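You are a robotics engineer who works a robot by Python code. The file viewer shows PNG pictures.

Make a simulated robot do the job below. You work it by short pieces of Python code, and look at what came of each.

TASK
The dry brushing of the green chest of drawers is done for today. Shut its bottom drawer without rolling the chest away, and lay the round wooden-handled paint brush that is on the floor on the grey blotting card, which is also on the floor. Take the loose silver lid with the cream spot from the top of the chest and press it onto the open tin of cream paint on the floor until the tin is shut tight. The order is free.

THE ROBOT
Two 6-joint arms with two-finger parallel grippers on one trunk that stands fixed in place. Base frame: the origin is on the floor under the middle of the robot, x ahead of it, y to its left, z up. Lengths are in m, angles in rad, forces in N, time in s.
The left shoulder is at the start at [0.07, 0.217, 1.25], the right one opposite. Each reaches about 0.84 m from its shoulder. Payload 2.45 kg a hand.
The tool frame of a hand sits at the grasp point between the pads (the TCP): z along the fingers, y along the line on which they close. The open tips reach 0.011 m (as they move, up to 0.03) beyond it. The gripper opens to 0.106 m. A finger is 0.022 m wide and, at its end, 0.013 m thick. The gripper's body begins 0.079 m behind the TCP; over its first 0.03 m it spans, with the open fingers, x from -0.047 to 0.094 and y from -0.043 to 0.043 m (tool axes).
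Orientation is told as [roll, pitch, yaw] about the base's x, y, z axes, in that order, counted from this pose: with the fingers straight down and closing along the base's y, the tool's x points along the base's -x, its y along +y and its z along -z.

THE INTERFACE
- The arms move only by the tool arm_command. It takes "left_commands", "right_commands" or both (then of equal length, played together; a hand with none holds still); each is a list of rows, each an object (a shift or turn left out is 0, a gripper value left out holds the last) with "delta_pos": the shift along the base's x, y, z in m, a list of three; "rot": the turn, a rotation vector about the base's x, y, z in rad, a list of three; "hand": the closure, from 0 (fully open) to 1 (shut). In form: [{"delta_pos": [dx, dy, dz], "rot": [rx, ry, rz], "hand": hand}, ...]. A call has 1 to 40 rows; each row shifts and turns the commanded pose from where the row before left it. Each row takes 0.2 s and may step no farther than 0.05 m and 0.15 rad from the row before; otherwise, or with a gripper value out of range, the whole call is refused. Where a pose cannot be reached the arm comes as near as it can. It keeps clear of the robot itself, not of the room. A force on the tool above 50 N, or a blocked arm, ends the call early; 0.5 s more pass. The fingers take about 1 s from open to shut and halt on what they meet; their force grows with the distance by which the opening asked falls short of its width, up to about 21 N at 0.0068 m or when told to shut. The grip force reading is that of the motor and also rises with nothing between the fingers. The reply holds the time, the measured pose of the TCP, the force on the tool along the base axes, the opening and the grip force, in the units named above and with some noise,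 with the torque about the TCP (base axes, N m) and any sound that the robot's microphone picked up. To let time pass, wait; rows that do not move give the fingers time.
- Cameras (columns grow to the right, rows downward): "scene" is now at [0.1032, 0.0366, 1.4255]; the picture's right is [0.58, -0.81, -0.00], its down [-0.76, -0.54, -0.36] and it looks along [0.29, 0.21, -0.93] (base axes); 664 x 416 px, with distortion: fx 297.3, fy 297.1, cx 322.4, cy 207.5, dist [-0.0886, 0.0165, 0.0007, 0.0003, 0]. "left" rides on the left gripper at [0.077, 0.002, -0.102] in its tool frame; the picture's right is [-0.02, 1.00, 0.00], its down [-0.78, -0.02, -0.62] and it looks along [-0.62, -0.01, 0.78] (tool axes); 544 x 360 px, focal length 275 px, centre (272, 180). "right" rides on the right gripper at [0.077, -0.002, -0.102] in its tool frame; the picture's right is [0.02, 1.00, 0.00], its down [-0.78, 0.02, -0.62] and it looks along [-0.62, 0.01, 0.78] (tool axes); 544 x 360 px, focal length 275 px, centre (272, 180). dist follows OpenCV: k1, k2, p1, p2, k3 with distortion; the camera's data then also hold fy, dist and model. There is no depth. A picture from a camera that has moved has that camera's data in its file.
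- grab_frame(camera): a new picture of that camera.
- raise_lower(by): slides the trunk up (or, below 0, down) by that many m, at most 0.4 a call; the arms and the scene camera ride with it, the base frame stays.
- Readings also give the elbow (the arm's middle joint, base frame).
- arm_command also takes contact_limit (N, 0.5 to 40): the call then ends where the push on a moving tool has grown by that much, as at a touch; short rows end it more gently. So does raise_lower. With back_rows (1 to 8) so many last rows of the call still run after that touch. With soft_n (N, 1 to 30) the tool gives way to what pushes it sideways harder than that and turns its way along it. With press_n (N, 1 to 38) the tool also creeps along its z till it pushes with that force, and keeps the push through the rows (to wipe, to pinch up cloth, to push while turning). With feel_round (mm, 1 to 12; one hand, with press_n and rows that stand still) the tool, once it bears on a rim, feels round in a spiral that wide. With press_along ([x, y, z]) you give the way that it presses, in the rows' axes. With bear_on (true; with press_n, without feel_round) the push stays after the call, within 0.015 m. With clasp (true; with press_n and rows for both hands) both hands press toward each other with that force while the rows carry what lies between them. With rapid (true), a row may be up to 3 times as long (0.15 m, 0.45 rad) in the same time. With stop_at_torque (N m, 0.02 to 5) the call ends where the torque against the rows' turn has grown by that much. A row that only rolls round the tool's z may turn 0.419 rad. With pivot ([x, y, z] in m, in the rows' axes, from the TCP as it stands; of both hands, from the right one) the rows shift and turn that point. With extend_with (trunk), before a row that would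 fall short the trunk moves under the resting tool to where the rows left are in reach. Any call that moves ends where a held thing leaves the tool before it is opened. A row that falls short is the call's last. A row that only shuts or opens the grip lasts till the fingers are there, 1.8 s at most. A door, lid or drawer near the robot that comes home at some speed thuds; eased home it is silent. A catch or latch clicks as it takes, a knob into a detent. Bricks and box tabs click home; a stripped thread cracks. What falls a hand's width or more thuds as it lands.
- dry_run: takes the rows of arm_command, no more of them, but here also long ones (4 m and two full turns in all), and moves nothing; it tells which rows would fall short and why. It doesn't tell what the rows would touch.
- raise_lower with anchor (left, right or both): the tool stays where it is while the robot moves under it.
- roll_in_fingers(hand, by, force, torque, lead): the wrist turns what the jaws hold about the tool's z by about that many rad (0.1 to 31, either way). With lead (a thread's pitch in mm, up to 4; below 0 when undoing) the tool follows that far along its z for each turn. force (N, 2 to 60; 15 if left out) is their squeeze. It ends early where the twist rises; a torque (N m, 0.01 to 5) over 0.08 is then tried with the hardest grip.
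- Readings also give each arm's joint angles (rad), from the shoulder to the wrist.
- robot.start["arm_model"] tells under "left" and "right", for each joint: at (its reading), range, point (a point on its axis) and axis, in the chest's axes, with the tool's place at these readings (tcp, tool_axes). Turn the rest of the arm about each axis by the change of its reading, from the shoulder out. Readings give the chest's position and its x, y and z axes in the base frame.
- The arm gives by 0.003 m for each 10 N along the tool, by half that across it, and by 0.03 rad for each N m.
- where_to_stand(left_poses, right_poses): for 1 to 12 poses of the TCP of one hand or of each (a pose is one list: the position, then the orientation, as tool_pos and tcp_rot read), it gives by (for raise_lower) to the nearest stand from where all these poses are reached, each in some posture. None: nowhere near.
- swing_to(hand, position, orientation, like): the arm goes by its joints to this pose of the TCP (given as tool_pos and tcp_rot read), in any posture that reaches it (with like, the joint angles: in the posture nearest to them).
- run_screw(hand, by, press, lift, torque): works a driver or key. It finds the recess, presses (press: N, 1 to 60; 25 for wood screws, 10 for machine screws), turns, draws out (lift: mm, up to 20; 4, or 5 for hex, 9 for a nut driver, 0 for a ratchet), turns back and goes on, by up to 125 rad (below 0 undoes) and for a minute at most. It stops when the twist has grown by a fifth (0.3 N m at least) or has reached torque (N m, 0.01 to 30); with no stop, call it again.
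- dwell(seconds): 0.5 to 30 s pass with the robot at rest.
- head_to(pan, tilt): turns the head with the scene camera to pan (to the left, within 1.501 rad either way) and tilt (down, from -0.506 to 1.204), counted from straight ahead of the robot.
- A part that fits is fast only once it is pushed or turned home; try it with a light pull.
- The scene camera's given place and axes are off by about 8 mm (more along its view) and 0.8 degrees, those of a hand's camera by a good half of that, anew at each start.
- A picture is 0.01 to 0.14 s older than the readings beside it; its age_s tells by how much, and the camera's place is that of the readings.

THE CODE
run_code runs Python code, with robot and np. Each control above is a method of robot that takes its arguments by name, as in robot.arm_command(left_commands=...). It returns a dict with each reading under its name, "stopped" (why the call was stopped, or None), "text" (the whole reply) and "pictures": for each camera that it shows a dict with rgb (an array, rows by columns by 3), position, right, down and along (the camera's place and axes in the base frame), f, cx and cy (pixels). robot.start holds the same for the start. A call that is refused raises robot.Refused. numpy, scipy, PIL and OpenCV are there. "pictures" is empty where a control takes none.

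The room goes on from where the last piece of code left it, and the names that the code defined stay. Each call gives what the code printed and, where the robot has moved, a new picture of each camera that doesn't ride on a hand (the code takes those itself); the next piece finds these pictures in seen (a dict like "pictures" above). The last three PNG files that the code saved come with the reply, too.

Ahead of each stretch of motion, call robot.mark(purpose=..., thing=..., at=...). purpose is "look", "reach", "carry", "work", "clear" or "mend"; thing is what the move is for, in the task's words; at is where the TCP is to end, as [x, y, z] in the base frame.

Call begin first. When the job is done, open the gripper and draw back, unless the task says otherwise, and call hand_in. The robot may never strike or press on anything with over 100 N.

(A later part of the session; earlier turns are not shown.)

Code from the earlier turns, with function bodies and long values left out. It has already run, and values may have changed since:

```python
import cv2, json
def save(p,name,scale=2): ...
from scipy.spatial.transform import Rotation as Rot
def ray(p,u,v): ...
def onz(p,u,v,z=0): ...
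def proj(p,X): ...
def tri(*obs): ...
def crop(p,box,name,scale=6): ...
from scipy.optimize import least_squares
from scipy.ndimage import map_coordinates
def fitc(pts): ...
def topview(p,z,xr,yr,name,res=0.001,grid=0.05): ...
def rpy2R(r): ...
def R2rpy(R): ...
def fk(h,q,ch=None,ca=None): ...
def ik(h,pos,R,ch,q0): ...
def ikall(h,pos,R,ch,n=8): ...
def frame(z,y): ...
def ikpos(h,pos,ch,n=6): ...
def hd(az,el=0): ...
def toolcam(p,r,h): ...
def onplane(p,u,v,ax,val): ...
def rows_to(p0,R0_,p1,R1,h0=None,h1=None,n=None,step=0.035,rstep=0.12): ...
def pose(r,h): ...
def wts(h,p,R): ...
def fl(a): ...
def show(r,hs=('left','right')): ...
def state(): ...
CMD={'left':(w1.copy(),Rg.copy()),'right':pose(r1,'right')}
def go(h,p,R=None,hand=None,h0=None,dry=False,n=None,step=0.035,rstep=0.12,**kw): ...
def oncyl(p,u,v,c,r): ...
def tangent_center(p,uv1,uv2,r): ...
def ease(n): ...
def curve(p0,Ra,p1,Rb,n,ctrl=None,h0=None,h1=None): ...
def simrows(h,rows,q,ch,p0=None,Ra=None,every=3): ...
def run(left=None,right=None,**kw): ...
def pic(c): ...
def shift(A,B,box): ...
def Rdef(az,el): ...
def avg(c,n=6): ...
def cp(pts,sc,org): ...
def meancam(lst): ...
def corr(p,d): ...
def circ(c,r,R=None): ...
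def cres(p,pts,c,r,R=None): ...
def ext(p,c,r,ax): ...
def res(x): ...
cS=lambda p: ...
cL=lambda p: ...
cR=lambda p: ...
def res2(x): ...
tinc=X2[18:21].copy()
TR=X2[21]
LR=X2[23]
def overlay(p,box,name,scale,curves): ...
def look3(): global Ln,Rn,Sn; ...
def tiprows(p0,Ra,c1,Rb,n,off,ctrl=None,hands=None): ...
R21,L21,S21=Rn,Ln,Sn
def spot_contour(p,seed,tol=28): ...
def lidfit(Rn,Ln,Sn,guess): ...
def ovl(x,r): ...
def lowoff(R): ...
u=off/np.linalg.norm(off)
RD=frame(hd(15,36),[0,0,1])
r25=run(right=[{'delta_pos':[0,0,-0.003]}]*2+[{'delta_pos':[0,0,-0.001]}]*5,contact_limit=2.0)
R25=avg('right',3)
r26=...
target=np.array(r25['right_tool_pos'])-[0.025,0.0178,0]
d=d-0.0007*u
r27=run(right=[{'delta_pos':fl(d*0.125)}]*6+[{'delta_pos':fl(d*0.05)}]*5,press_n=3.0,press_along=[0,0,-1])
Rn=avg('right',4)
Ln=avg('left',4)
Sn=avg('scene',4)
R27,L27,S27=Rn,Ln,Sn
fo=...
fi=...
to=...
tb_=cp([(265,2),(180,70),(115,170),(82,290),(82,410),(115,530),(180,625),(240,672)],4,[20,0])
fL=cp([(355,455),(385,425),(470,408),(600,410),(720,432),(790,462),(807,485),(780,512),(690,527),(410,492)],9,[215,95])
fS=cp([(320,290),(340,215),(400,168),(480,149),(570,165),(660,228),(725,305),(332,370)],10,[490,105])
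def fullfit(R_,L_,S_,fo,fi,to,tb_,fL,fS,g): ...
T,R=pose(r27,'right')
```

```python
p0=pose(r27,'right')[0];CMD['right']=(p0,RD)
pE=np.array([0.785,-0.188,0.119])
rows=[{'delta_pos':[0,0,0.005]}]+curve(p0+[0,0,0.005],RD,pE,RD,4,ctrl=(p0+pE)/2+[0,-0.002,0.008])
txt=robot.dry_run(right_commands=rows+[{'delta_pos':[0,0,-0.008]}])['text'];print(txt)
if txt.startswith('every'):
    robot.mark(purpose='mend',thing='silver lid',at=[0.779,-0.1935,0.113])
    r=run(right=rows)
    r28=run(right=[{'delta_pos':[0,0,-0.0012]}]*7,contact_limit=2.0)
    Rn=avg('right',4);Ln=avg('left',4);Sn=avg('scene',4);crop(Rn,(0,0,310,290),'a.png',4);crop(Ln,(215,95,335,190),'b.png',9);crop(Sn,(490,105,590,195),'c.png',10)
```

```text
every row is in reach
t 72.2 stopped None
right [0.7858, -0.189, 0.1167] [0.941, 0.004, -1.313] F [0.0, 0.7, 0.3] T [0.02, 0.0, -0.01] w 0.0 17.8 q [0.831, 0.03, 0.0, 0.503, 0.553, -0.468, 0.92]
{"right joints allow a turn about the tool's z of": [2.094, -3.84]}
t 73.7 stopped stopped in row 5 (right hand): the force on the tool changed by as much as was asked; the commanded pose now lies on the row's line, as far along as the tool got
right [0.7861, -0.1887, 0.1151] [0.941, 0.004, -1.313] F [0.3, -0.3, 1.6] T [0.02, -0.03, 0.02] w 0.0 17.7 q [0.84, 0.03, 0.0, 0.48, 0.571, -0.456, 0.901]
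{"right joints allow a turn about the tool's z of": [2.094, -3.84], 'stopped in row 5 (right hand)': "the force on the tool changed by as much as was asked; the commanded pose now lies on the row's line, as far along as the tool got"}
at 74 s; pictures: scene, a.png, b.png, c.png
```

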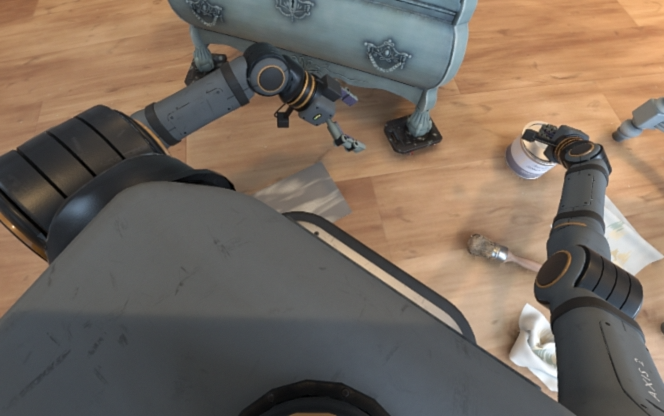

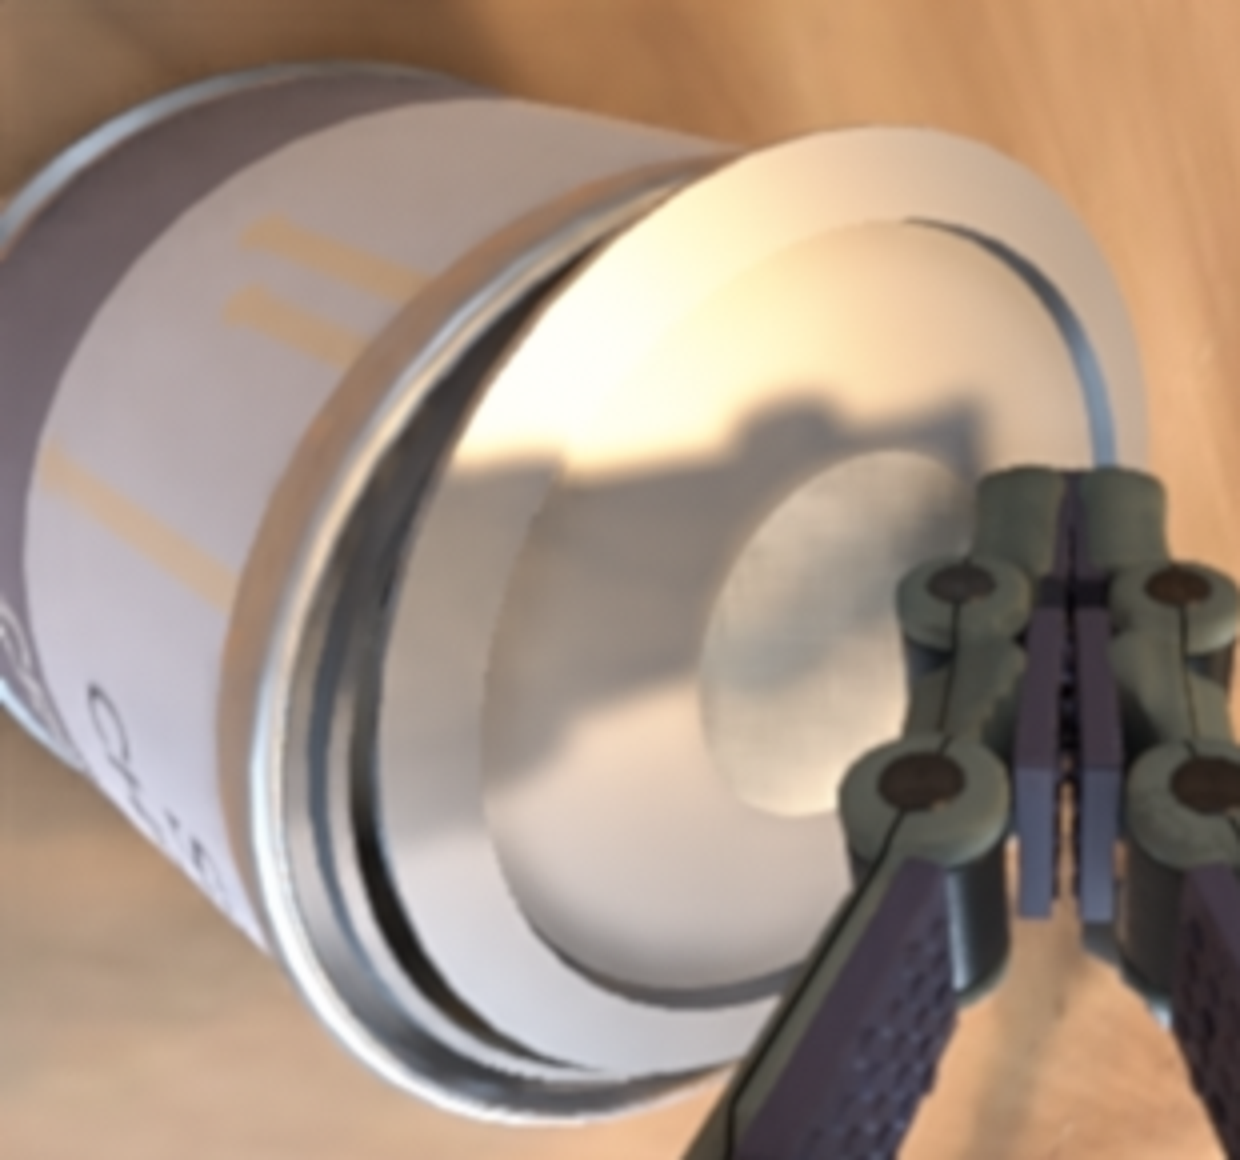

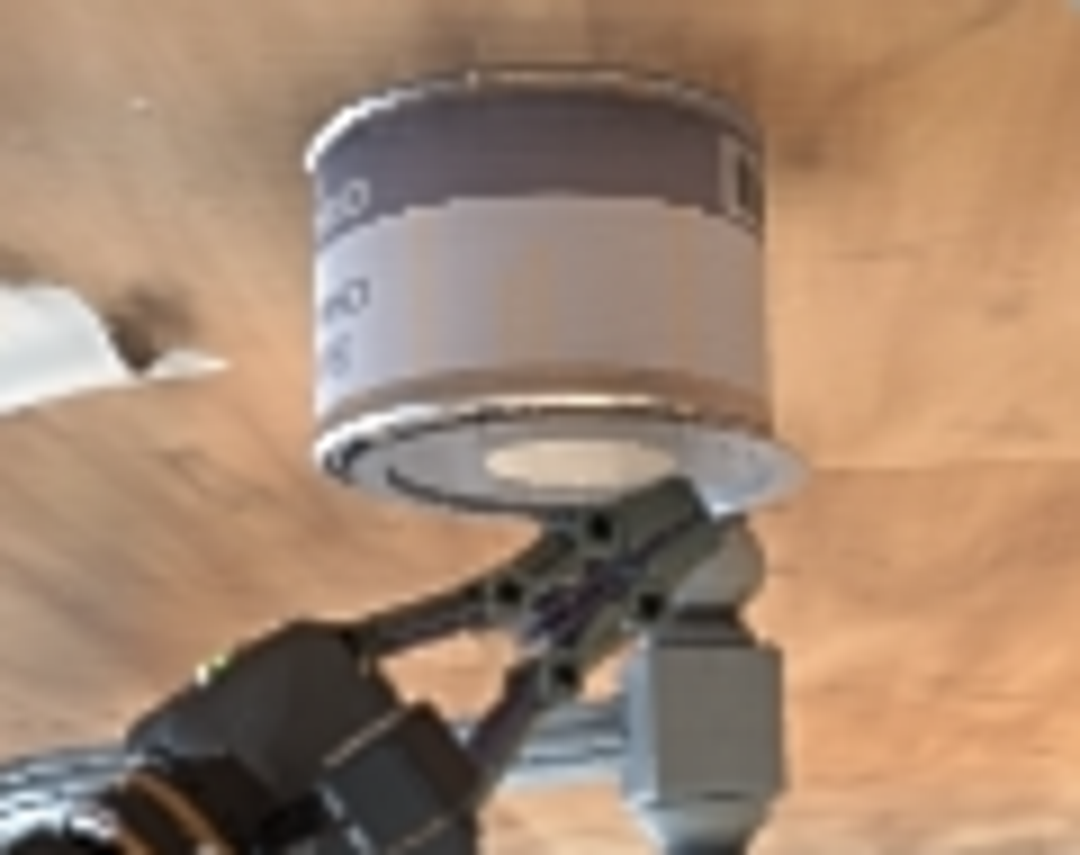

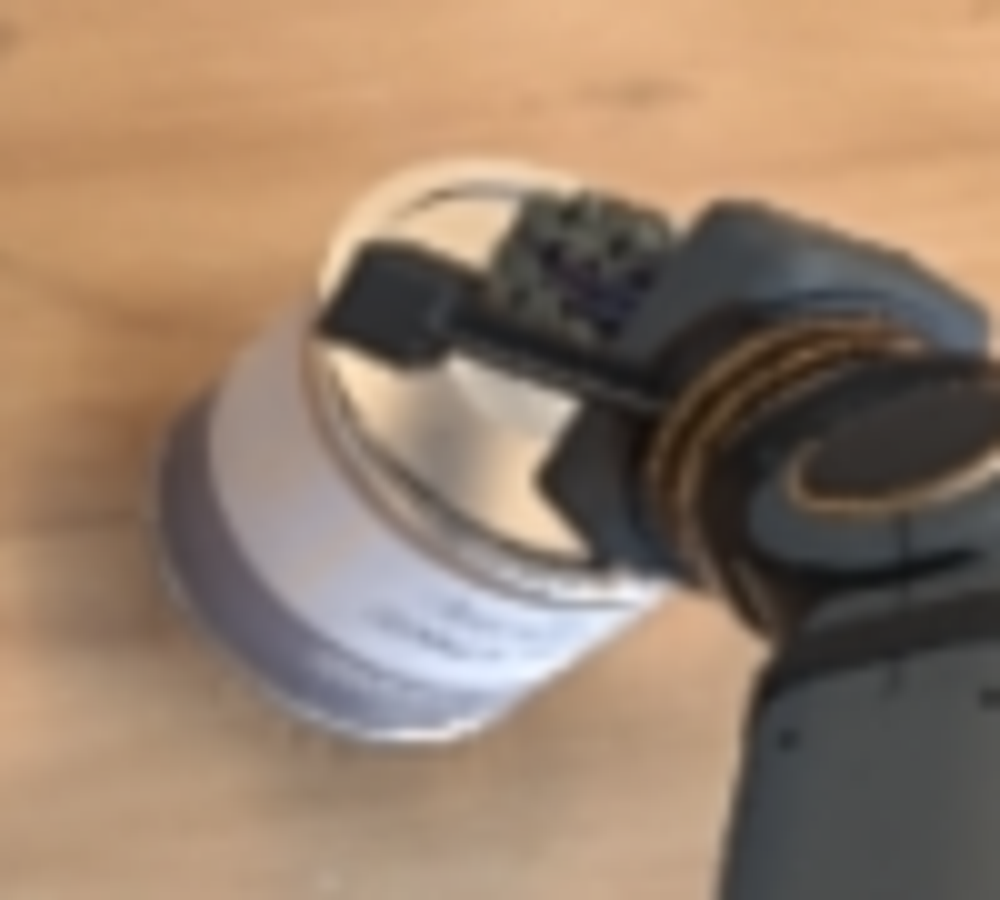

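```python
R28,L28,S28=Rn,Ln,Sn
fo=cp([(890,125),(790,135),(690,180),(590,260),(495,380),(420,520),(382,660),(382,810),(420,930),(500,1025),(610,1072),(720,1068),(970,142),(1050,198),(1115,290),(1146,400)],4,[0,0])
fi=cp([(905,217),(800,238),(545,505),(500,620),(482,750),(505,880),(570,968),(680,1009),(770,1003),(980,235),(1055,290),(1100,380),(1113,455)],4,[0,0])
to=cp([(690,165),(600,198),(480,280),(370,405),(290,560),(252,730),(258,890),(320,1020),(420,1098),(540,1126),(660,1108)],4,[0,0])
tb_=cp([(0,205),(80,135),(190,82),(330,59),(420,68)],4,[0,0])
fL=cp([(355,460),(400,432),(500,415),(620,412),(730,425),(790,448),(808,468),(780,500),(510,515),(410,497)],9,[215,95])
fS=cp([(320,290),(345,220),(400,176),(480,159),(570,175),(340,385),(420,490),(520,550),(580,560)],10,[490,105])
y28=fullfit(R28,L28,S28,fo,fi,to,tb_,fL,fS,tinc+[0.006,0.004,0.006])
d=tinc-y28[:3];d[2]=0
if np.linalg.norm(d)<0.012 and np.hypot(y28[3],y28[4])<0.03:
    r29=run(right=[{}]+[{'delta_pos':fl(d/8)}]*8,press_n=3.0,press_along=[0,0,-1])
    Rn=avg('right',4);Ln=avg('left',4);Sn=avg('scene',4);crop(Rn,(0,0,310,290),'a.png',4);crop(Ln,(215,95,335,190),'b.png',9);crop(Sn,(490,105,590,195),'c.png',10)
```

```text
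lid top rel [0.0062 0.0056 0.0053] normal [-0.0182  0.0038  0.9998] ri 0.051413943603369525 cam [ 0.0001  0.0019 -0.0021] rms 0.7174988673631839
t 76.0 stopped None
right [0.7775, -0.1939, 0.1132] [0.939, 0.004, -1.314] F [-0.7, 0.5, 0.2] T [0.03, 0.04, 0.04] w 0.0 17.6 q [0.78, 0.038, 0.0, 0.578, 0.546, -0.494, 0.934]
{"right joints allow a turn about the tool's z of": [2.094, -3.84]}
at 76 s; pictures: scene, a.png, b.png, c.png
```

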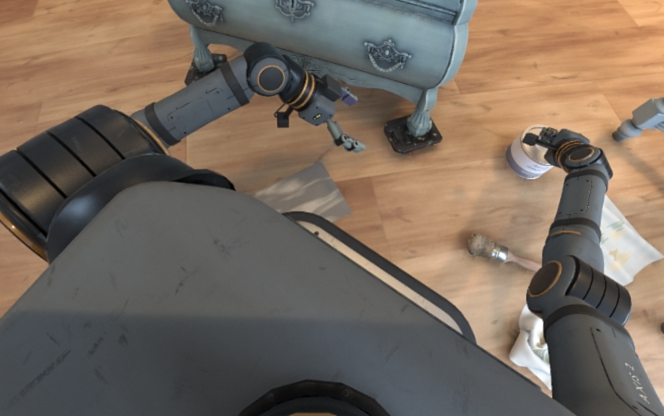

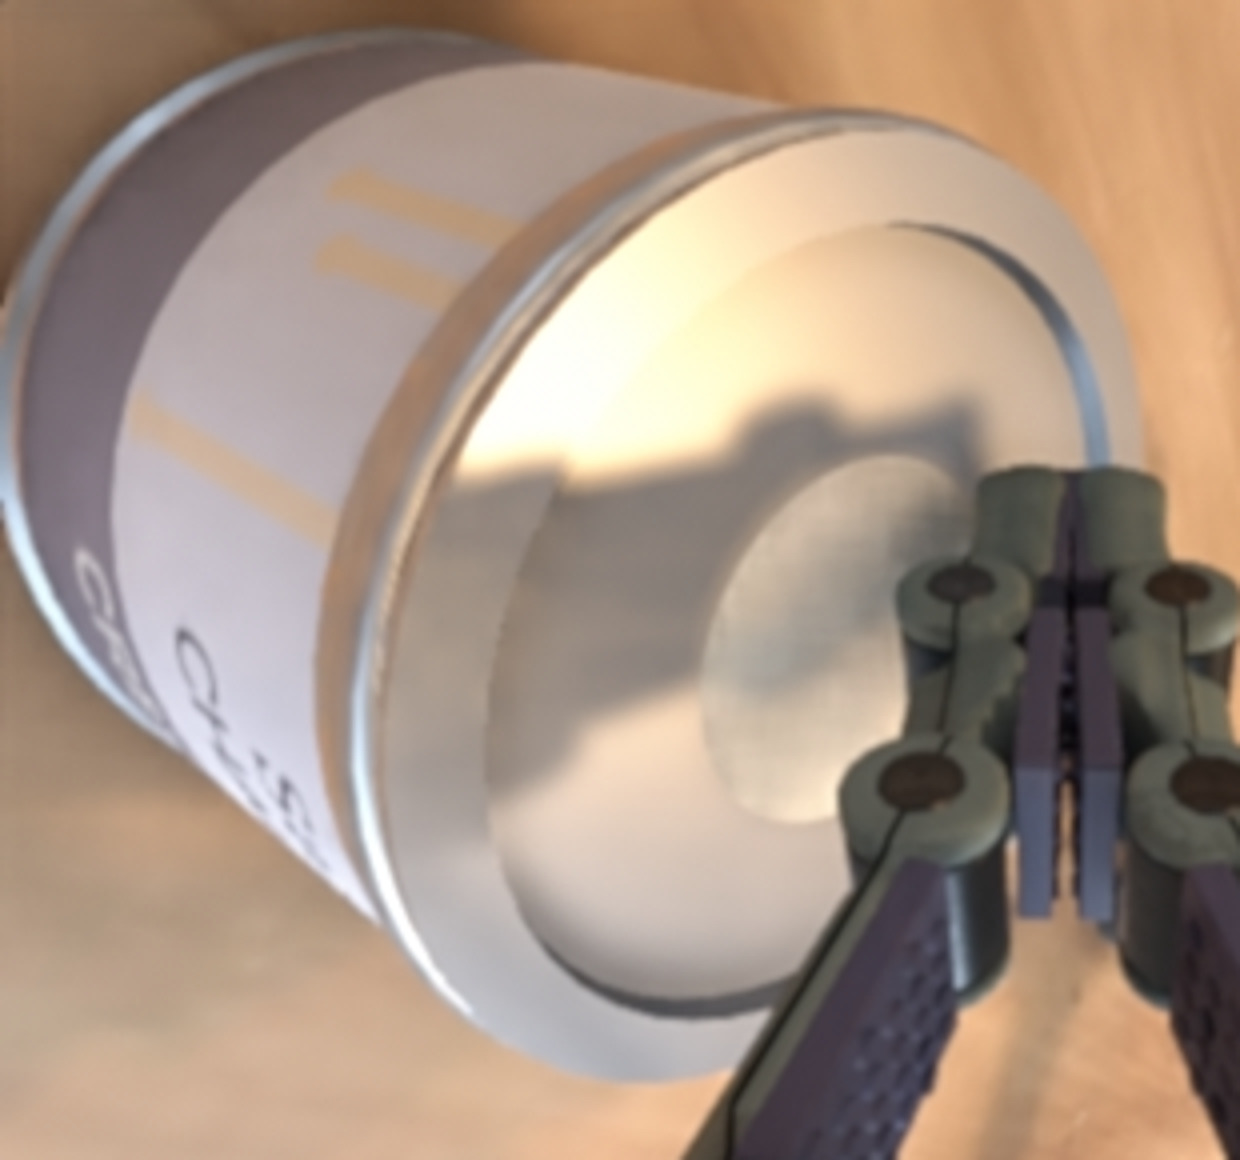

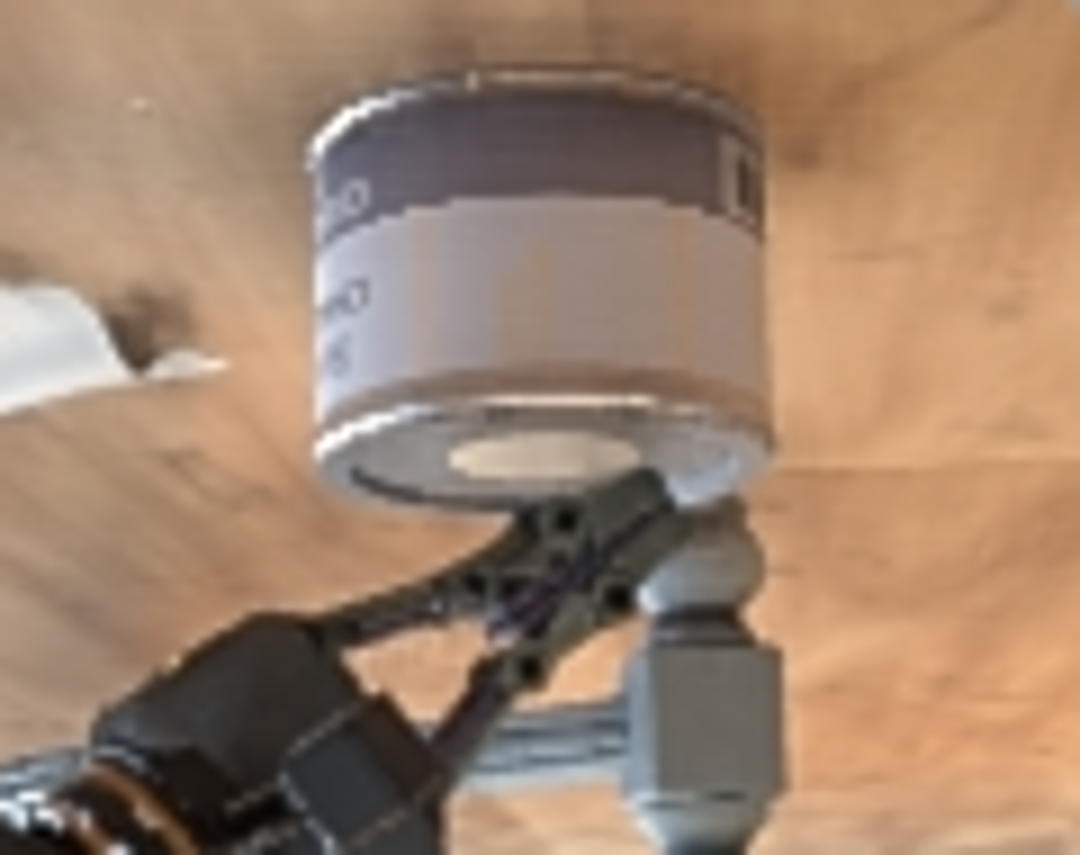

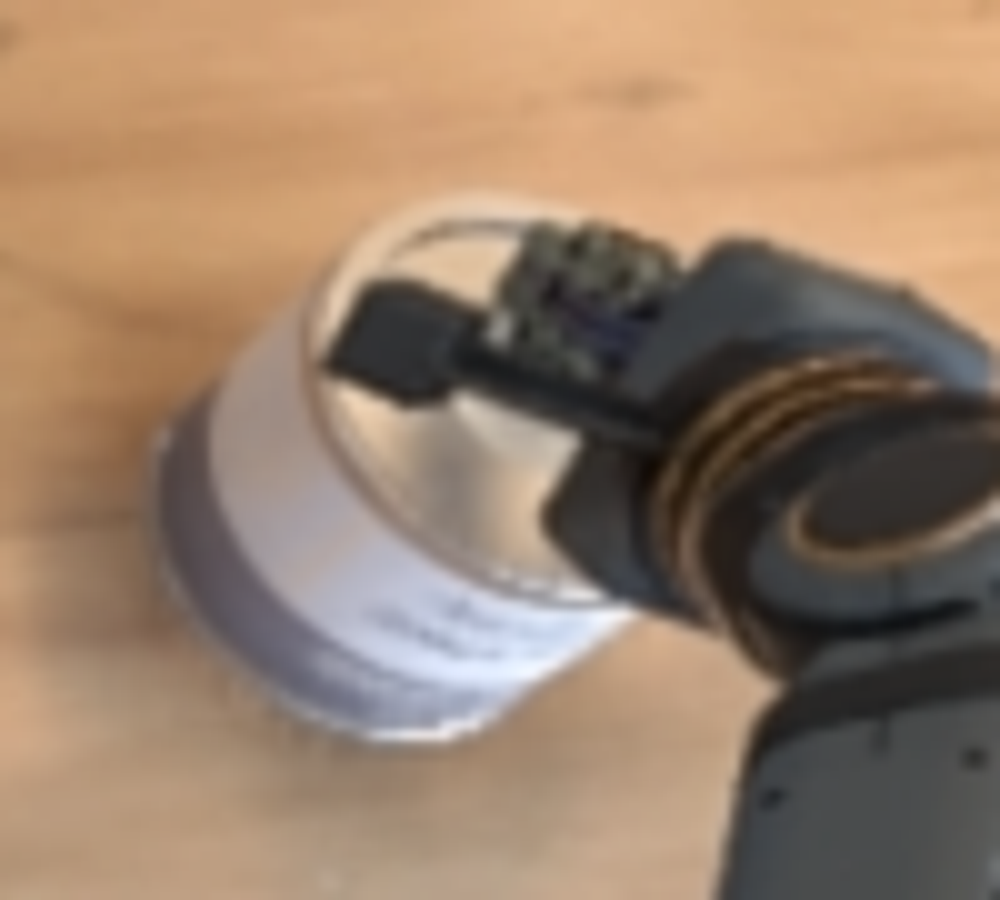

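```python
R29,L29,S29=Rn,Ln,Sn
fo=cp([(890,127),(790,138),(690,183),(590,265),(495,385),(420,530),(386,660),(386,810),(425,935),(505,1035),(620,1081),(720,1077),(970,146),(1050,203),(1110,290),(1141,400)],4,[0,0])
fi=cp([(900,221),(800,242),(545,505),(503,620),(486,750),(507,880),(575,975),(685,1019),(760,1013),(980,241),(1050,295),(1095,380),(1109,455)],4,[0,0])
to=cp([(840,109),(740,124),(640,180),(530,275),(440,410),(378,560),(350,720),(358,860),(400,950)],4,[0,0])
tb_=cp([(10,290),(70,185),(170,95),(290,40),(400,24),(10,540),(70,660)],4,[0,0])
fL=cp([(322,468),(380,428),(470,410),(600,408),(720,422),(770,455),(740,485),(480,508),(380,495)],9,[215,95])
fS=cp([(318,330),(340,255),(400,208),(480,192),(570,208)],10,[490,105])
y29=fullfit(R29,L29,S29,fo,fi,to,tb_,fL,fS,tinc+[0,0,0.004])
p0=pose(r29,'right')[0];CMD['right']=(p0,RD)
pC=np.r_[tinc[:2],0]-lowoff(RD);pC[2]=p0[2]+0.002
rows=[{'delta_pos':[0,0,0.003]}]+curve(p0+[0,0,0.003],RD,pC,RD,3,ctrl=(p0+pC)/2+[0,0,0.004])
txt=robot.dry_run(right_commands=rows+[{'delta_pos':[0,0,-0.02]}])['text'];print(txt,pC)
if txt.startswith('every') and np.linalg.norm((y29[:3]-tinc)[:2])<0.002:
    robot.mark(purpose='work',thing='silver lid',at=fl(pC-[0,0,0.005]))
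    r=run(right=rows)
    r30=run(right=[{}]*4,press_n=4.0,press_along=[0,0,-1]);R30=avg('right',4);L30=avg('left',4)
    r31=run(right=[{}]*10,press_n=32.0,press_along=[0,0,-1]);print(r31['text'])
    Rn=avg('right',4);Ln=avg('left',4);crop(R30,(20,0,330,260),'c.png',4);crop(Rn,(20,0,330,260),'a.png',4);crop(Ln,(215,95,335,190),'b.png',9)
```

```text
lid top rel [-0.0008  0.0004  0.0025] normal [-0.0033  0.0173  0.9998] ri 0.05135655782862935 cam [ 0.0012  0.0007 -0.0025] rms 0.6417667740284074
every row is in reach [ 0.7593 -0.2059  0.1152]
t 77.6 stopped None
right [0.7594, -0.2063, 0.1157] [0.939, 0.004, -1.314] F [-0.7, 0.0, -0.3] T [0.01, 0.01, -0.01] w 0.0 17.5 q [0.648, 0.065, 0.0, 0.81, 0.506, -0.586, 1.005]
{"right joints allow a turn about the tool's z of": [1.92, -4.014]}
t 78.6 stopped None
right [0.7597, -0.2054, 0.1125] [0.942, 0.003, -1.313] F [0.7, 0.2, 4.1] T [0.04, -0.05, 0.04] w 0.0 17.9 q [0.653, 0.063, 0.0, 0.787, 0.522, -0.569, 0.986]
left_mean force [-0.15, -0.16, 0.03]
right_mean force [-0.3, 0.16, 0.72]
{"right joints allow a turn about the tool's z of": [1.92, -3.84]}
t 80.9 stopped None
right [0.7613, -0.2061, 0.1081] [0.966, 0.002, -1.312] F [-15.2, 3.6, 32.7] T [0.2, -0.11, 0.15] w 0.0 17.7 q [0.665, 0.065, 0.0, 0.731, 0.586, -0.52, 0.922]
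left_mean force [0.08, 0.19, -0.08]
right_mean force [-12.12, 2.32, 25.16]
heard snap
{"right joints allow a turn about the tool's z of": [2.094, -3.84], 'heard': 'snap'}
time_s: 80.9
left_tool_pos: [0.4394, 0.1963, 0.2206]
left_tcp_rot: [-0.003, -0.789, -0.871]
left_wrist_force: [0.1, -0.1, 0.8]
left_mean force: [0.08, 0.19, -0.08]
left_torque: [0.01, -0.03, -0.01]
left_grip_width: 0.1058
left_grip_force: 0.1
left_joint angles: [-0.267, 0.878, 0.0, 2.227, 1.164, -1.011, -0.44]
left_elbow: [0.0476, 0.4478, 0.3417]
right_tool_pos: [0.7613, -0.2061, 0.1081]
right_tcp_rot: [0.966, 0.002, -1.312]
right_wrist_force: [-15.2, 3.6, 32.7]
right_mean force: [-12.12, 2.32, 25.16]
right_torque: [0.2, -0.11, 0.15]
right_grip_width: 0.0
right_grip_force: 17.7
right_joint angles: [0.665, 0.065, 0.0, 0.731, 0.586, -0.52, 0.922]
right_elbow: [0.2767, -0.2376, 0.3168]
right joints allow a turn about the tool's z of: [2.094, -3.84]
trunk travel left (down, up): [-0.003, 0.937]
chest position: [-0.0012, 0.0008, 0.531]
chest axes: [[1.0, 0.0, 0.003], [0.0, 1.0, -0.0021], [-0.003, 0.0021, 1.0]]
head pan, tilt: [0.618, 1.201]
heard: snap
at 81 s; pictures: scene, c.png, a.png, b.png
```

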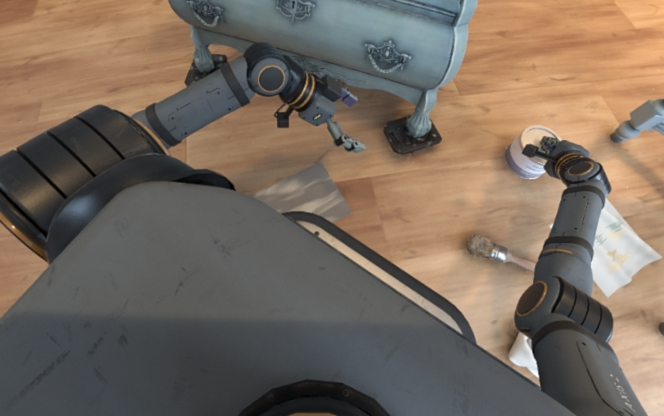

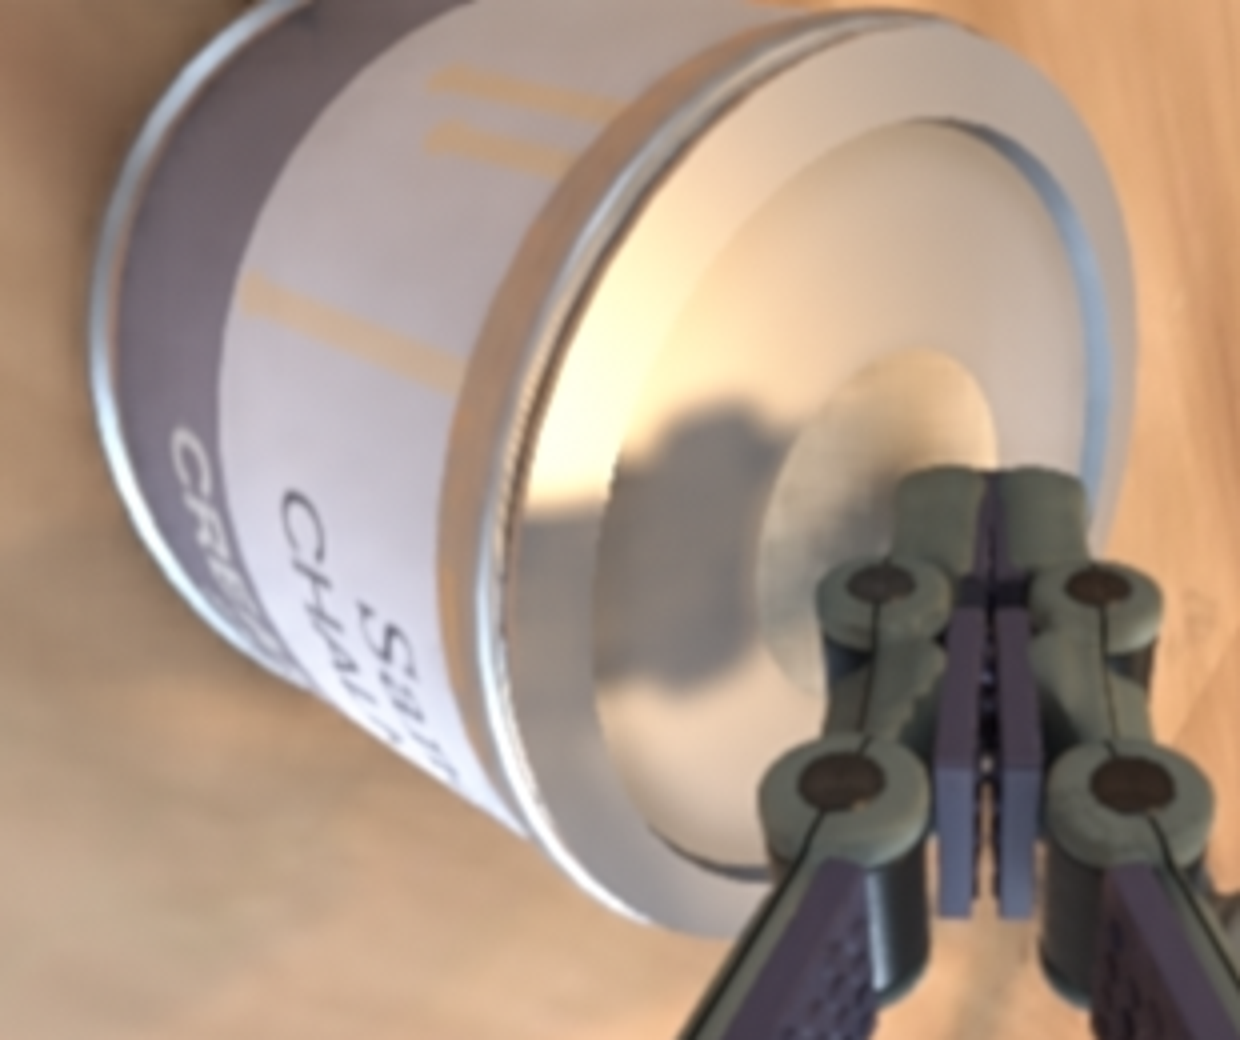

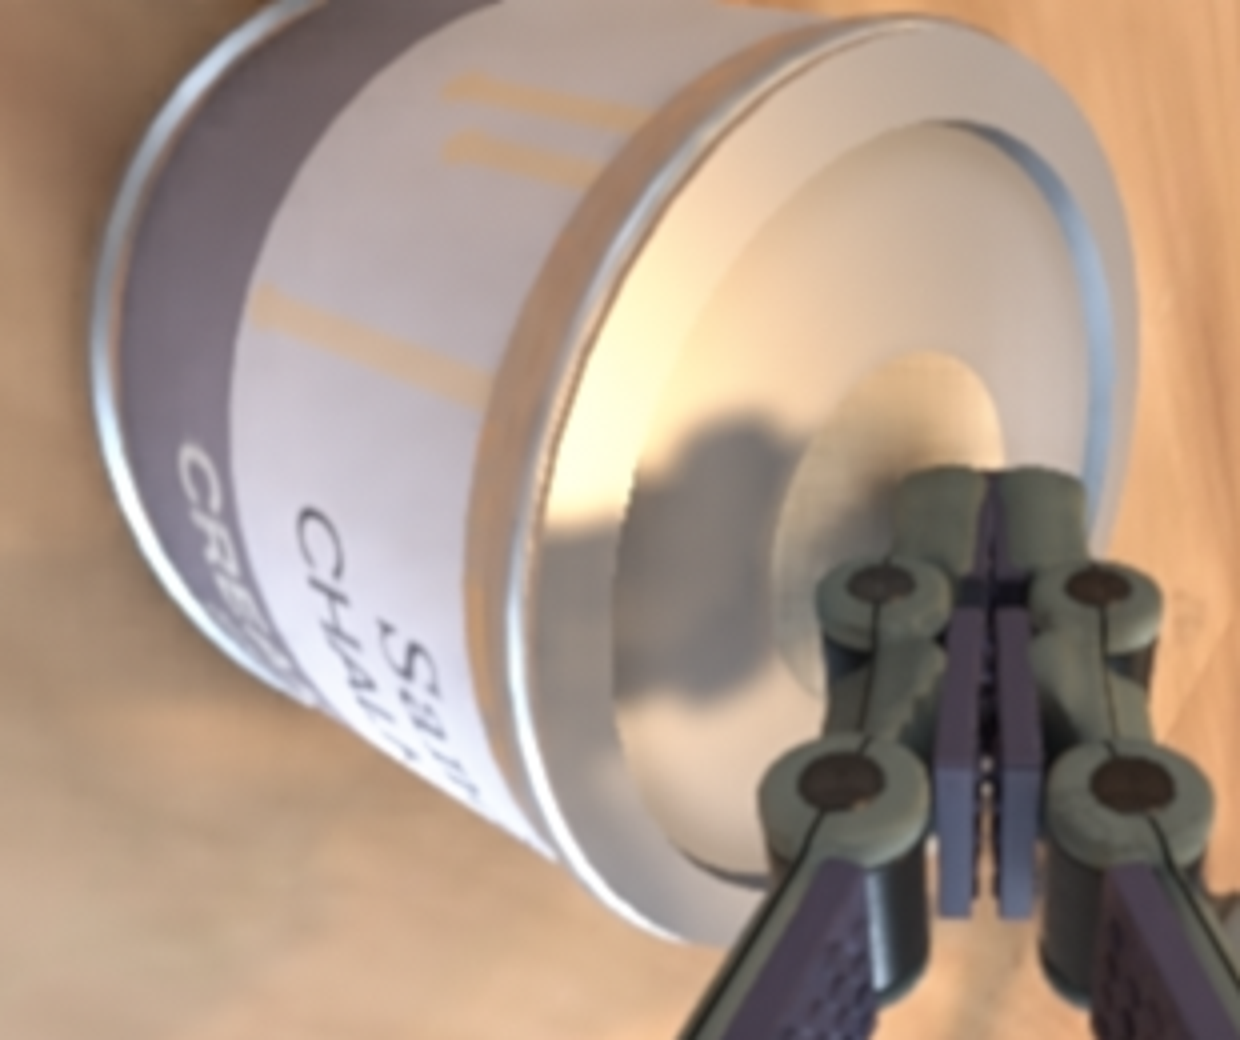

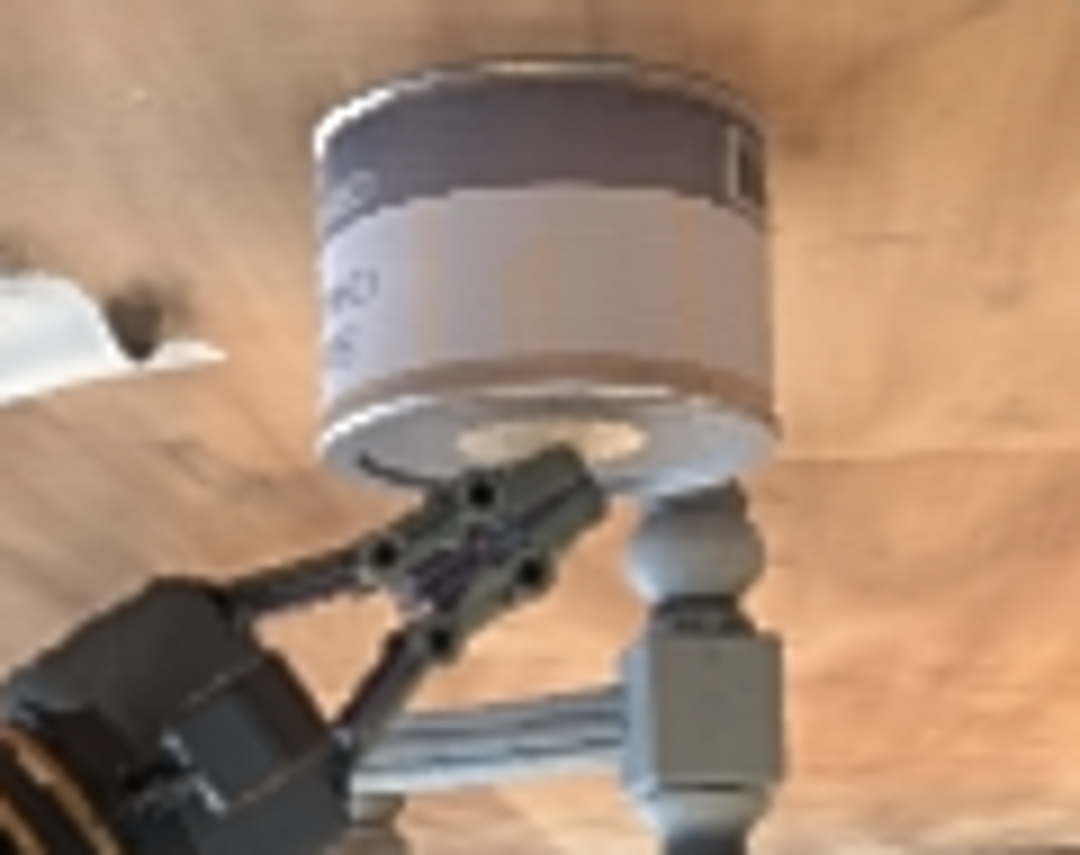

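```python
R31,L31=Rn,Ln
Sn=avg('scene',4)
def refine(p,pts,c,r,Rm=None,w=2.0):
    g=cv2.GaussianBlur(p['rgb'].astype(np.float32),(0,0),0.5);out=[]
    uv=proj(p,circ(c,r,Rm))
    for q in pts:
        i=np.argmin(((uv[:-1]-q)**2).sum(1));t=uv[i+1]-uv[i-1 if i else -2];t/=np.linalg.norm(t);n=np.array([-t[1],t[0]])
        s=np.arange(-w,w+.01,0.1);pr=np.stack([map_coordinates(g[...,k],[q[1]+s*n[1],q[0]+s*n[0]],order=3) for k in range(3)],1)
        out.append(q+n*(s[np.argmax(np.linalg.norm(np.diff(pr,axis=0),axis=1))]+.05))
    return np.array(out)
def seat(p,lab,lab2,fi,fo):
    p=cR(p);Z1,Z2=0.0745,0.028
    lab=refine(p,lab,np.r_[tinc[:2],Z1],0.061);lab2=refine(p,lab2,np.r_[tinc[:2],Z2],0.061);fi=refine(p,fi,tinc,0.0513,w=1.0);fo=refine(p,fo,tinc,LR,w=1.2)
    def f(x):
        Rm=Rot.from_rotvec([x[4],x[5],0]).as_matrix();c=np.r_[x[:2],x[2]+x[3]]
        return np.r_[cres(p,lab,x[:3]-[0,0,0.0834-Z1],0.061),cres(p,lab2,x[:3]-[0,0,0.0834-x[6]],0.061),cres(p,fi,c,0.0513,Rm),cres(p,fo,c,LR,Rm)]
    s=least_squares(f,np.r_[tinc,0.002,0,0,Z2],x_scale=[.001]*4+[.02]*2+[.001]);print(s.x,np.sqrt(np.mean(s.fun**2)))
o=[20,0]
seat(R30,cp([(700,55),(620,120),(545,210),(480,330),(445,460),(437,580),(455,700)],4,o),cp([(400,35),(310,115),(250,230),(220,380),(235,520)],4,o),
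 cp([(930,116),(1010,140),(1075,215),(1105,320),(1110,420),(1097,490),(612,490),(596,600),(603,730),(650,828),(720,873),(760,879)],4,o),cp([(1040,68),(1100,150),(1132,270),(1135,400),(1115,510)],4,o))
seat(R31,cp([(720,65),(645,130),(570,225),(505,345),(470,480),(463,600),(480,720)],4,o),cp([(420,42),(325,125),(262,245),(230,400),(245,540)],4,o),
 cp([(940,120),(1015,145),(1078,220),(1108,325),(1111,420),(1098,495),(632,490),(613,610),(620,740),(665,838),(730,881),(760,887)],4,o),cp([(1045,72),(1103,155),(1135,275),(1136,400),(1116,510)],4,o))
crop(R31,(130,0,330,120),'a.png',6);crop(Sn,(490,105,590,195),'c.png',10)
```

```text
[ 0.7724 -0.202   0.0866  0.0014  0.0018  0.0051  0.0323] 0.3390938055869851
[ 0.7735 -0.2032  0.088  -0.0001 -0.0016  0.0035  0.0325] 0.3161232776673144
at 81 s; pictures: a.png, c.png
```

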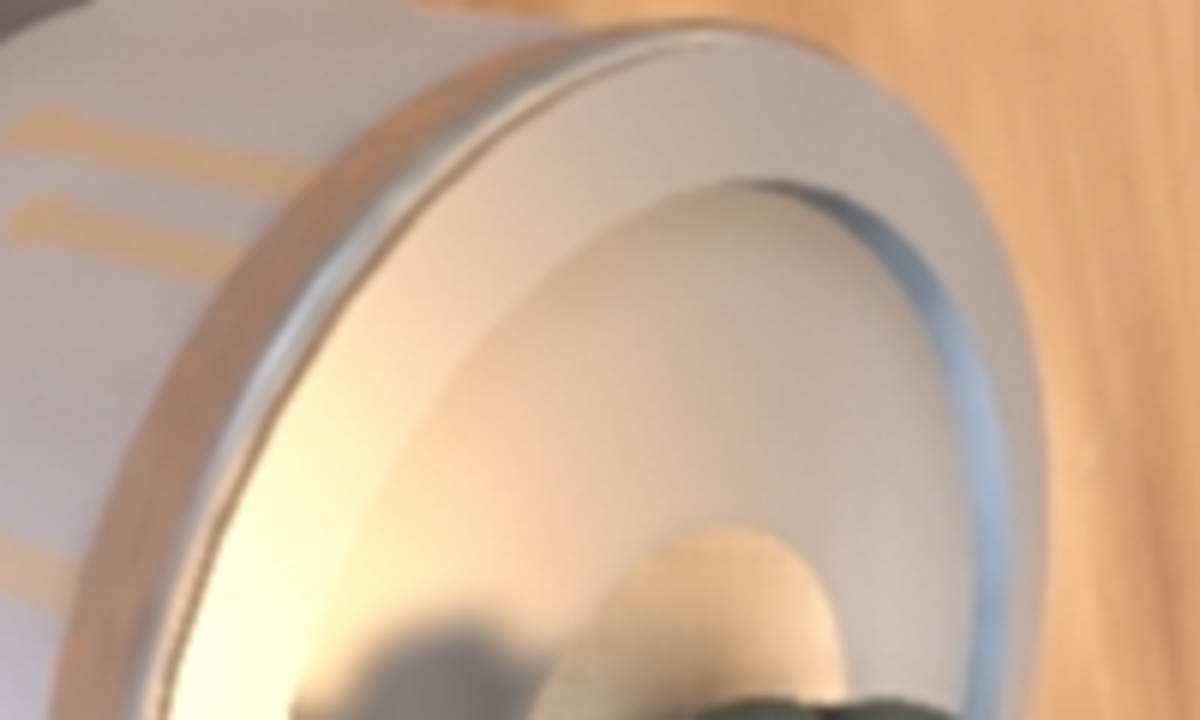

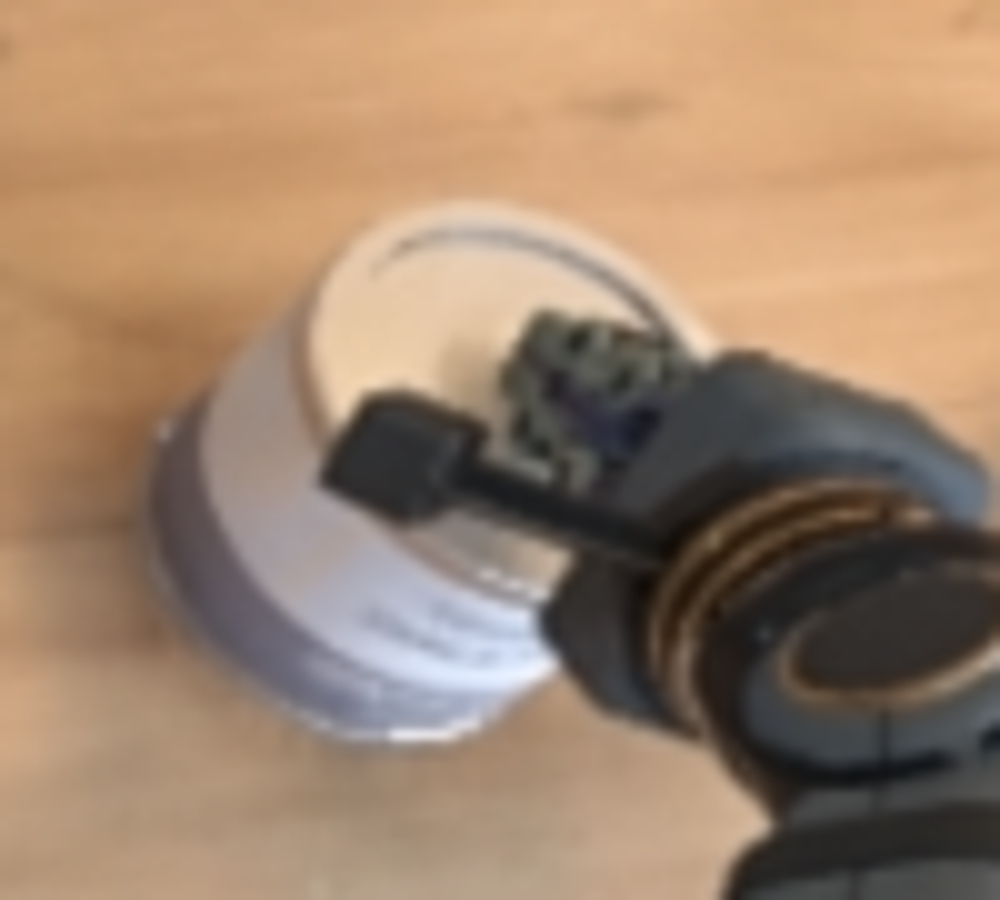

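```python
topview(cS(S21),0.002,(0.12,0.5),(0.05,0.47),'a.png',0.0004,0.02)
topview(cS(S21),0.014,(0.38,0.58),(-0.42,-0.13),'b.png',0.00025,0.02)
crop(S21,(235,145,365,235),'c.png',8)
```

```text
at 81 s; pictures: a.png, b.png, c.png
```

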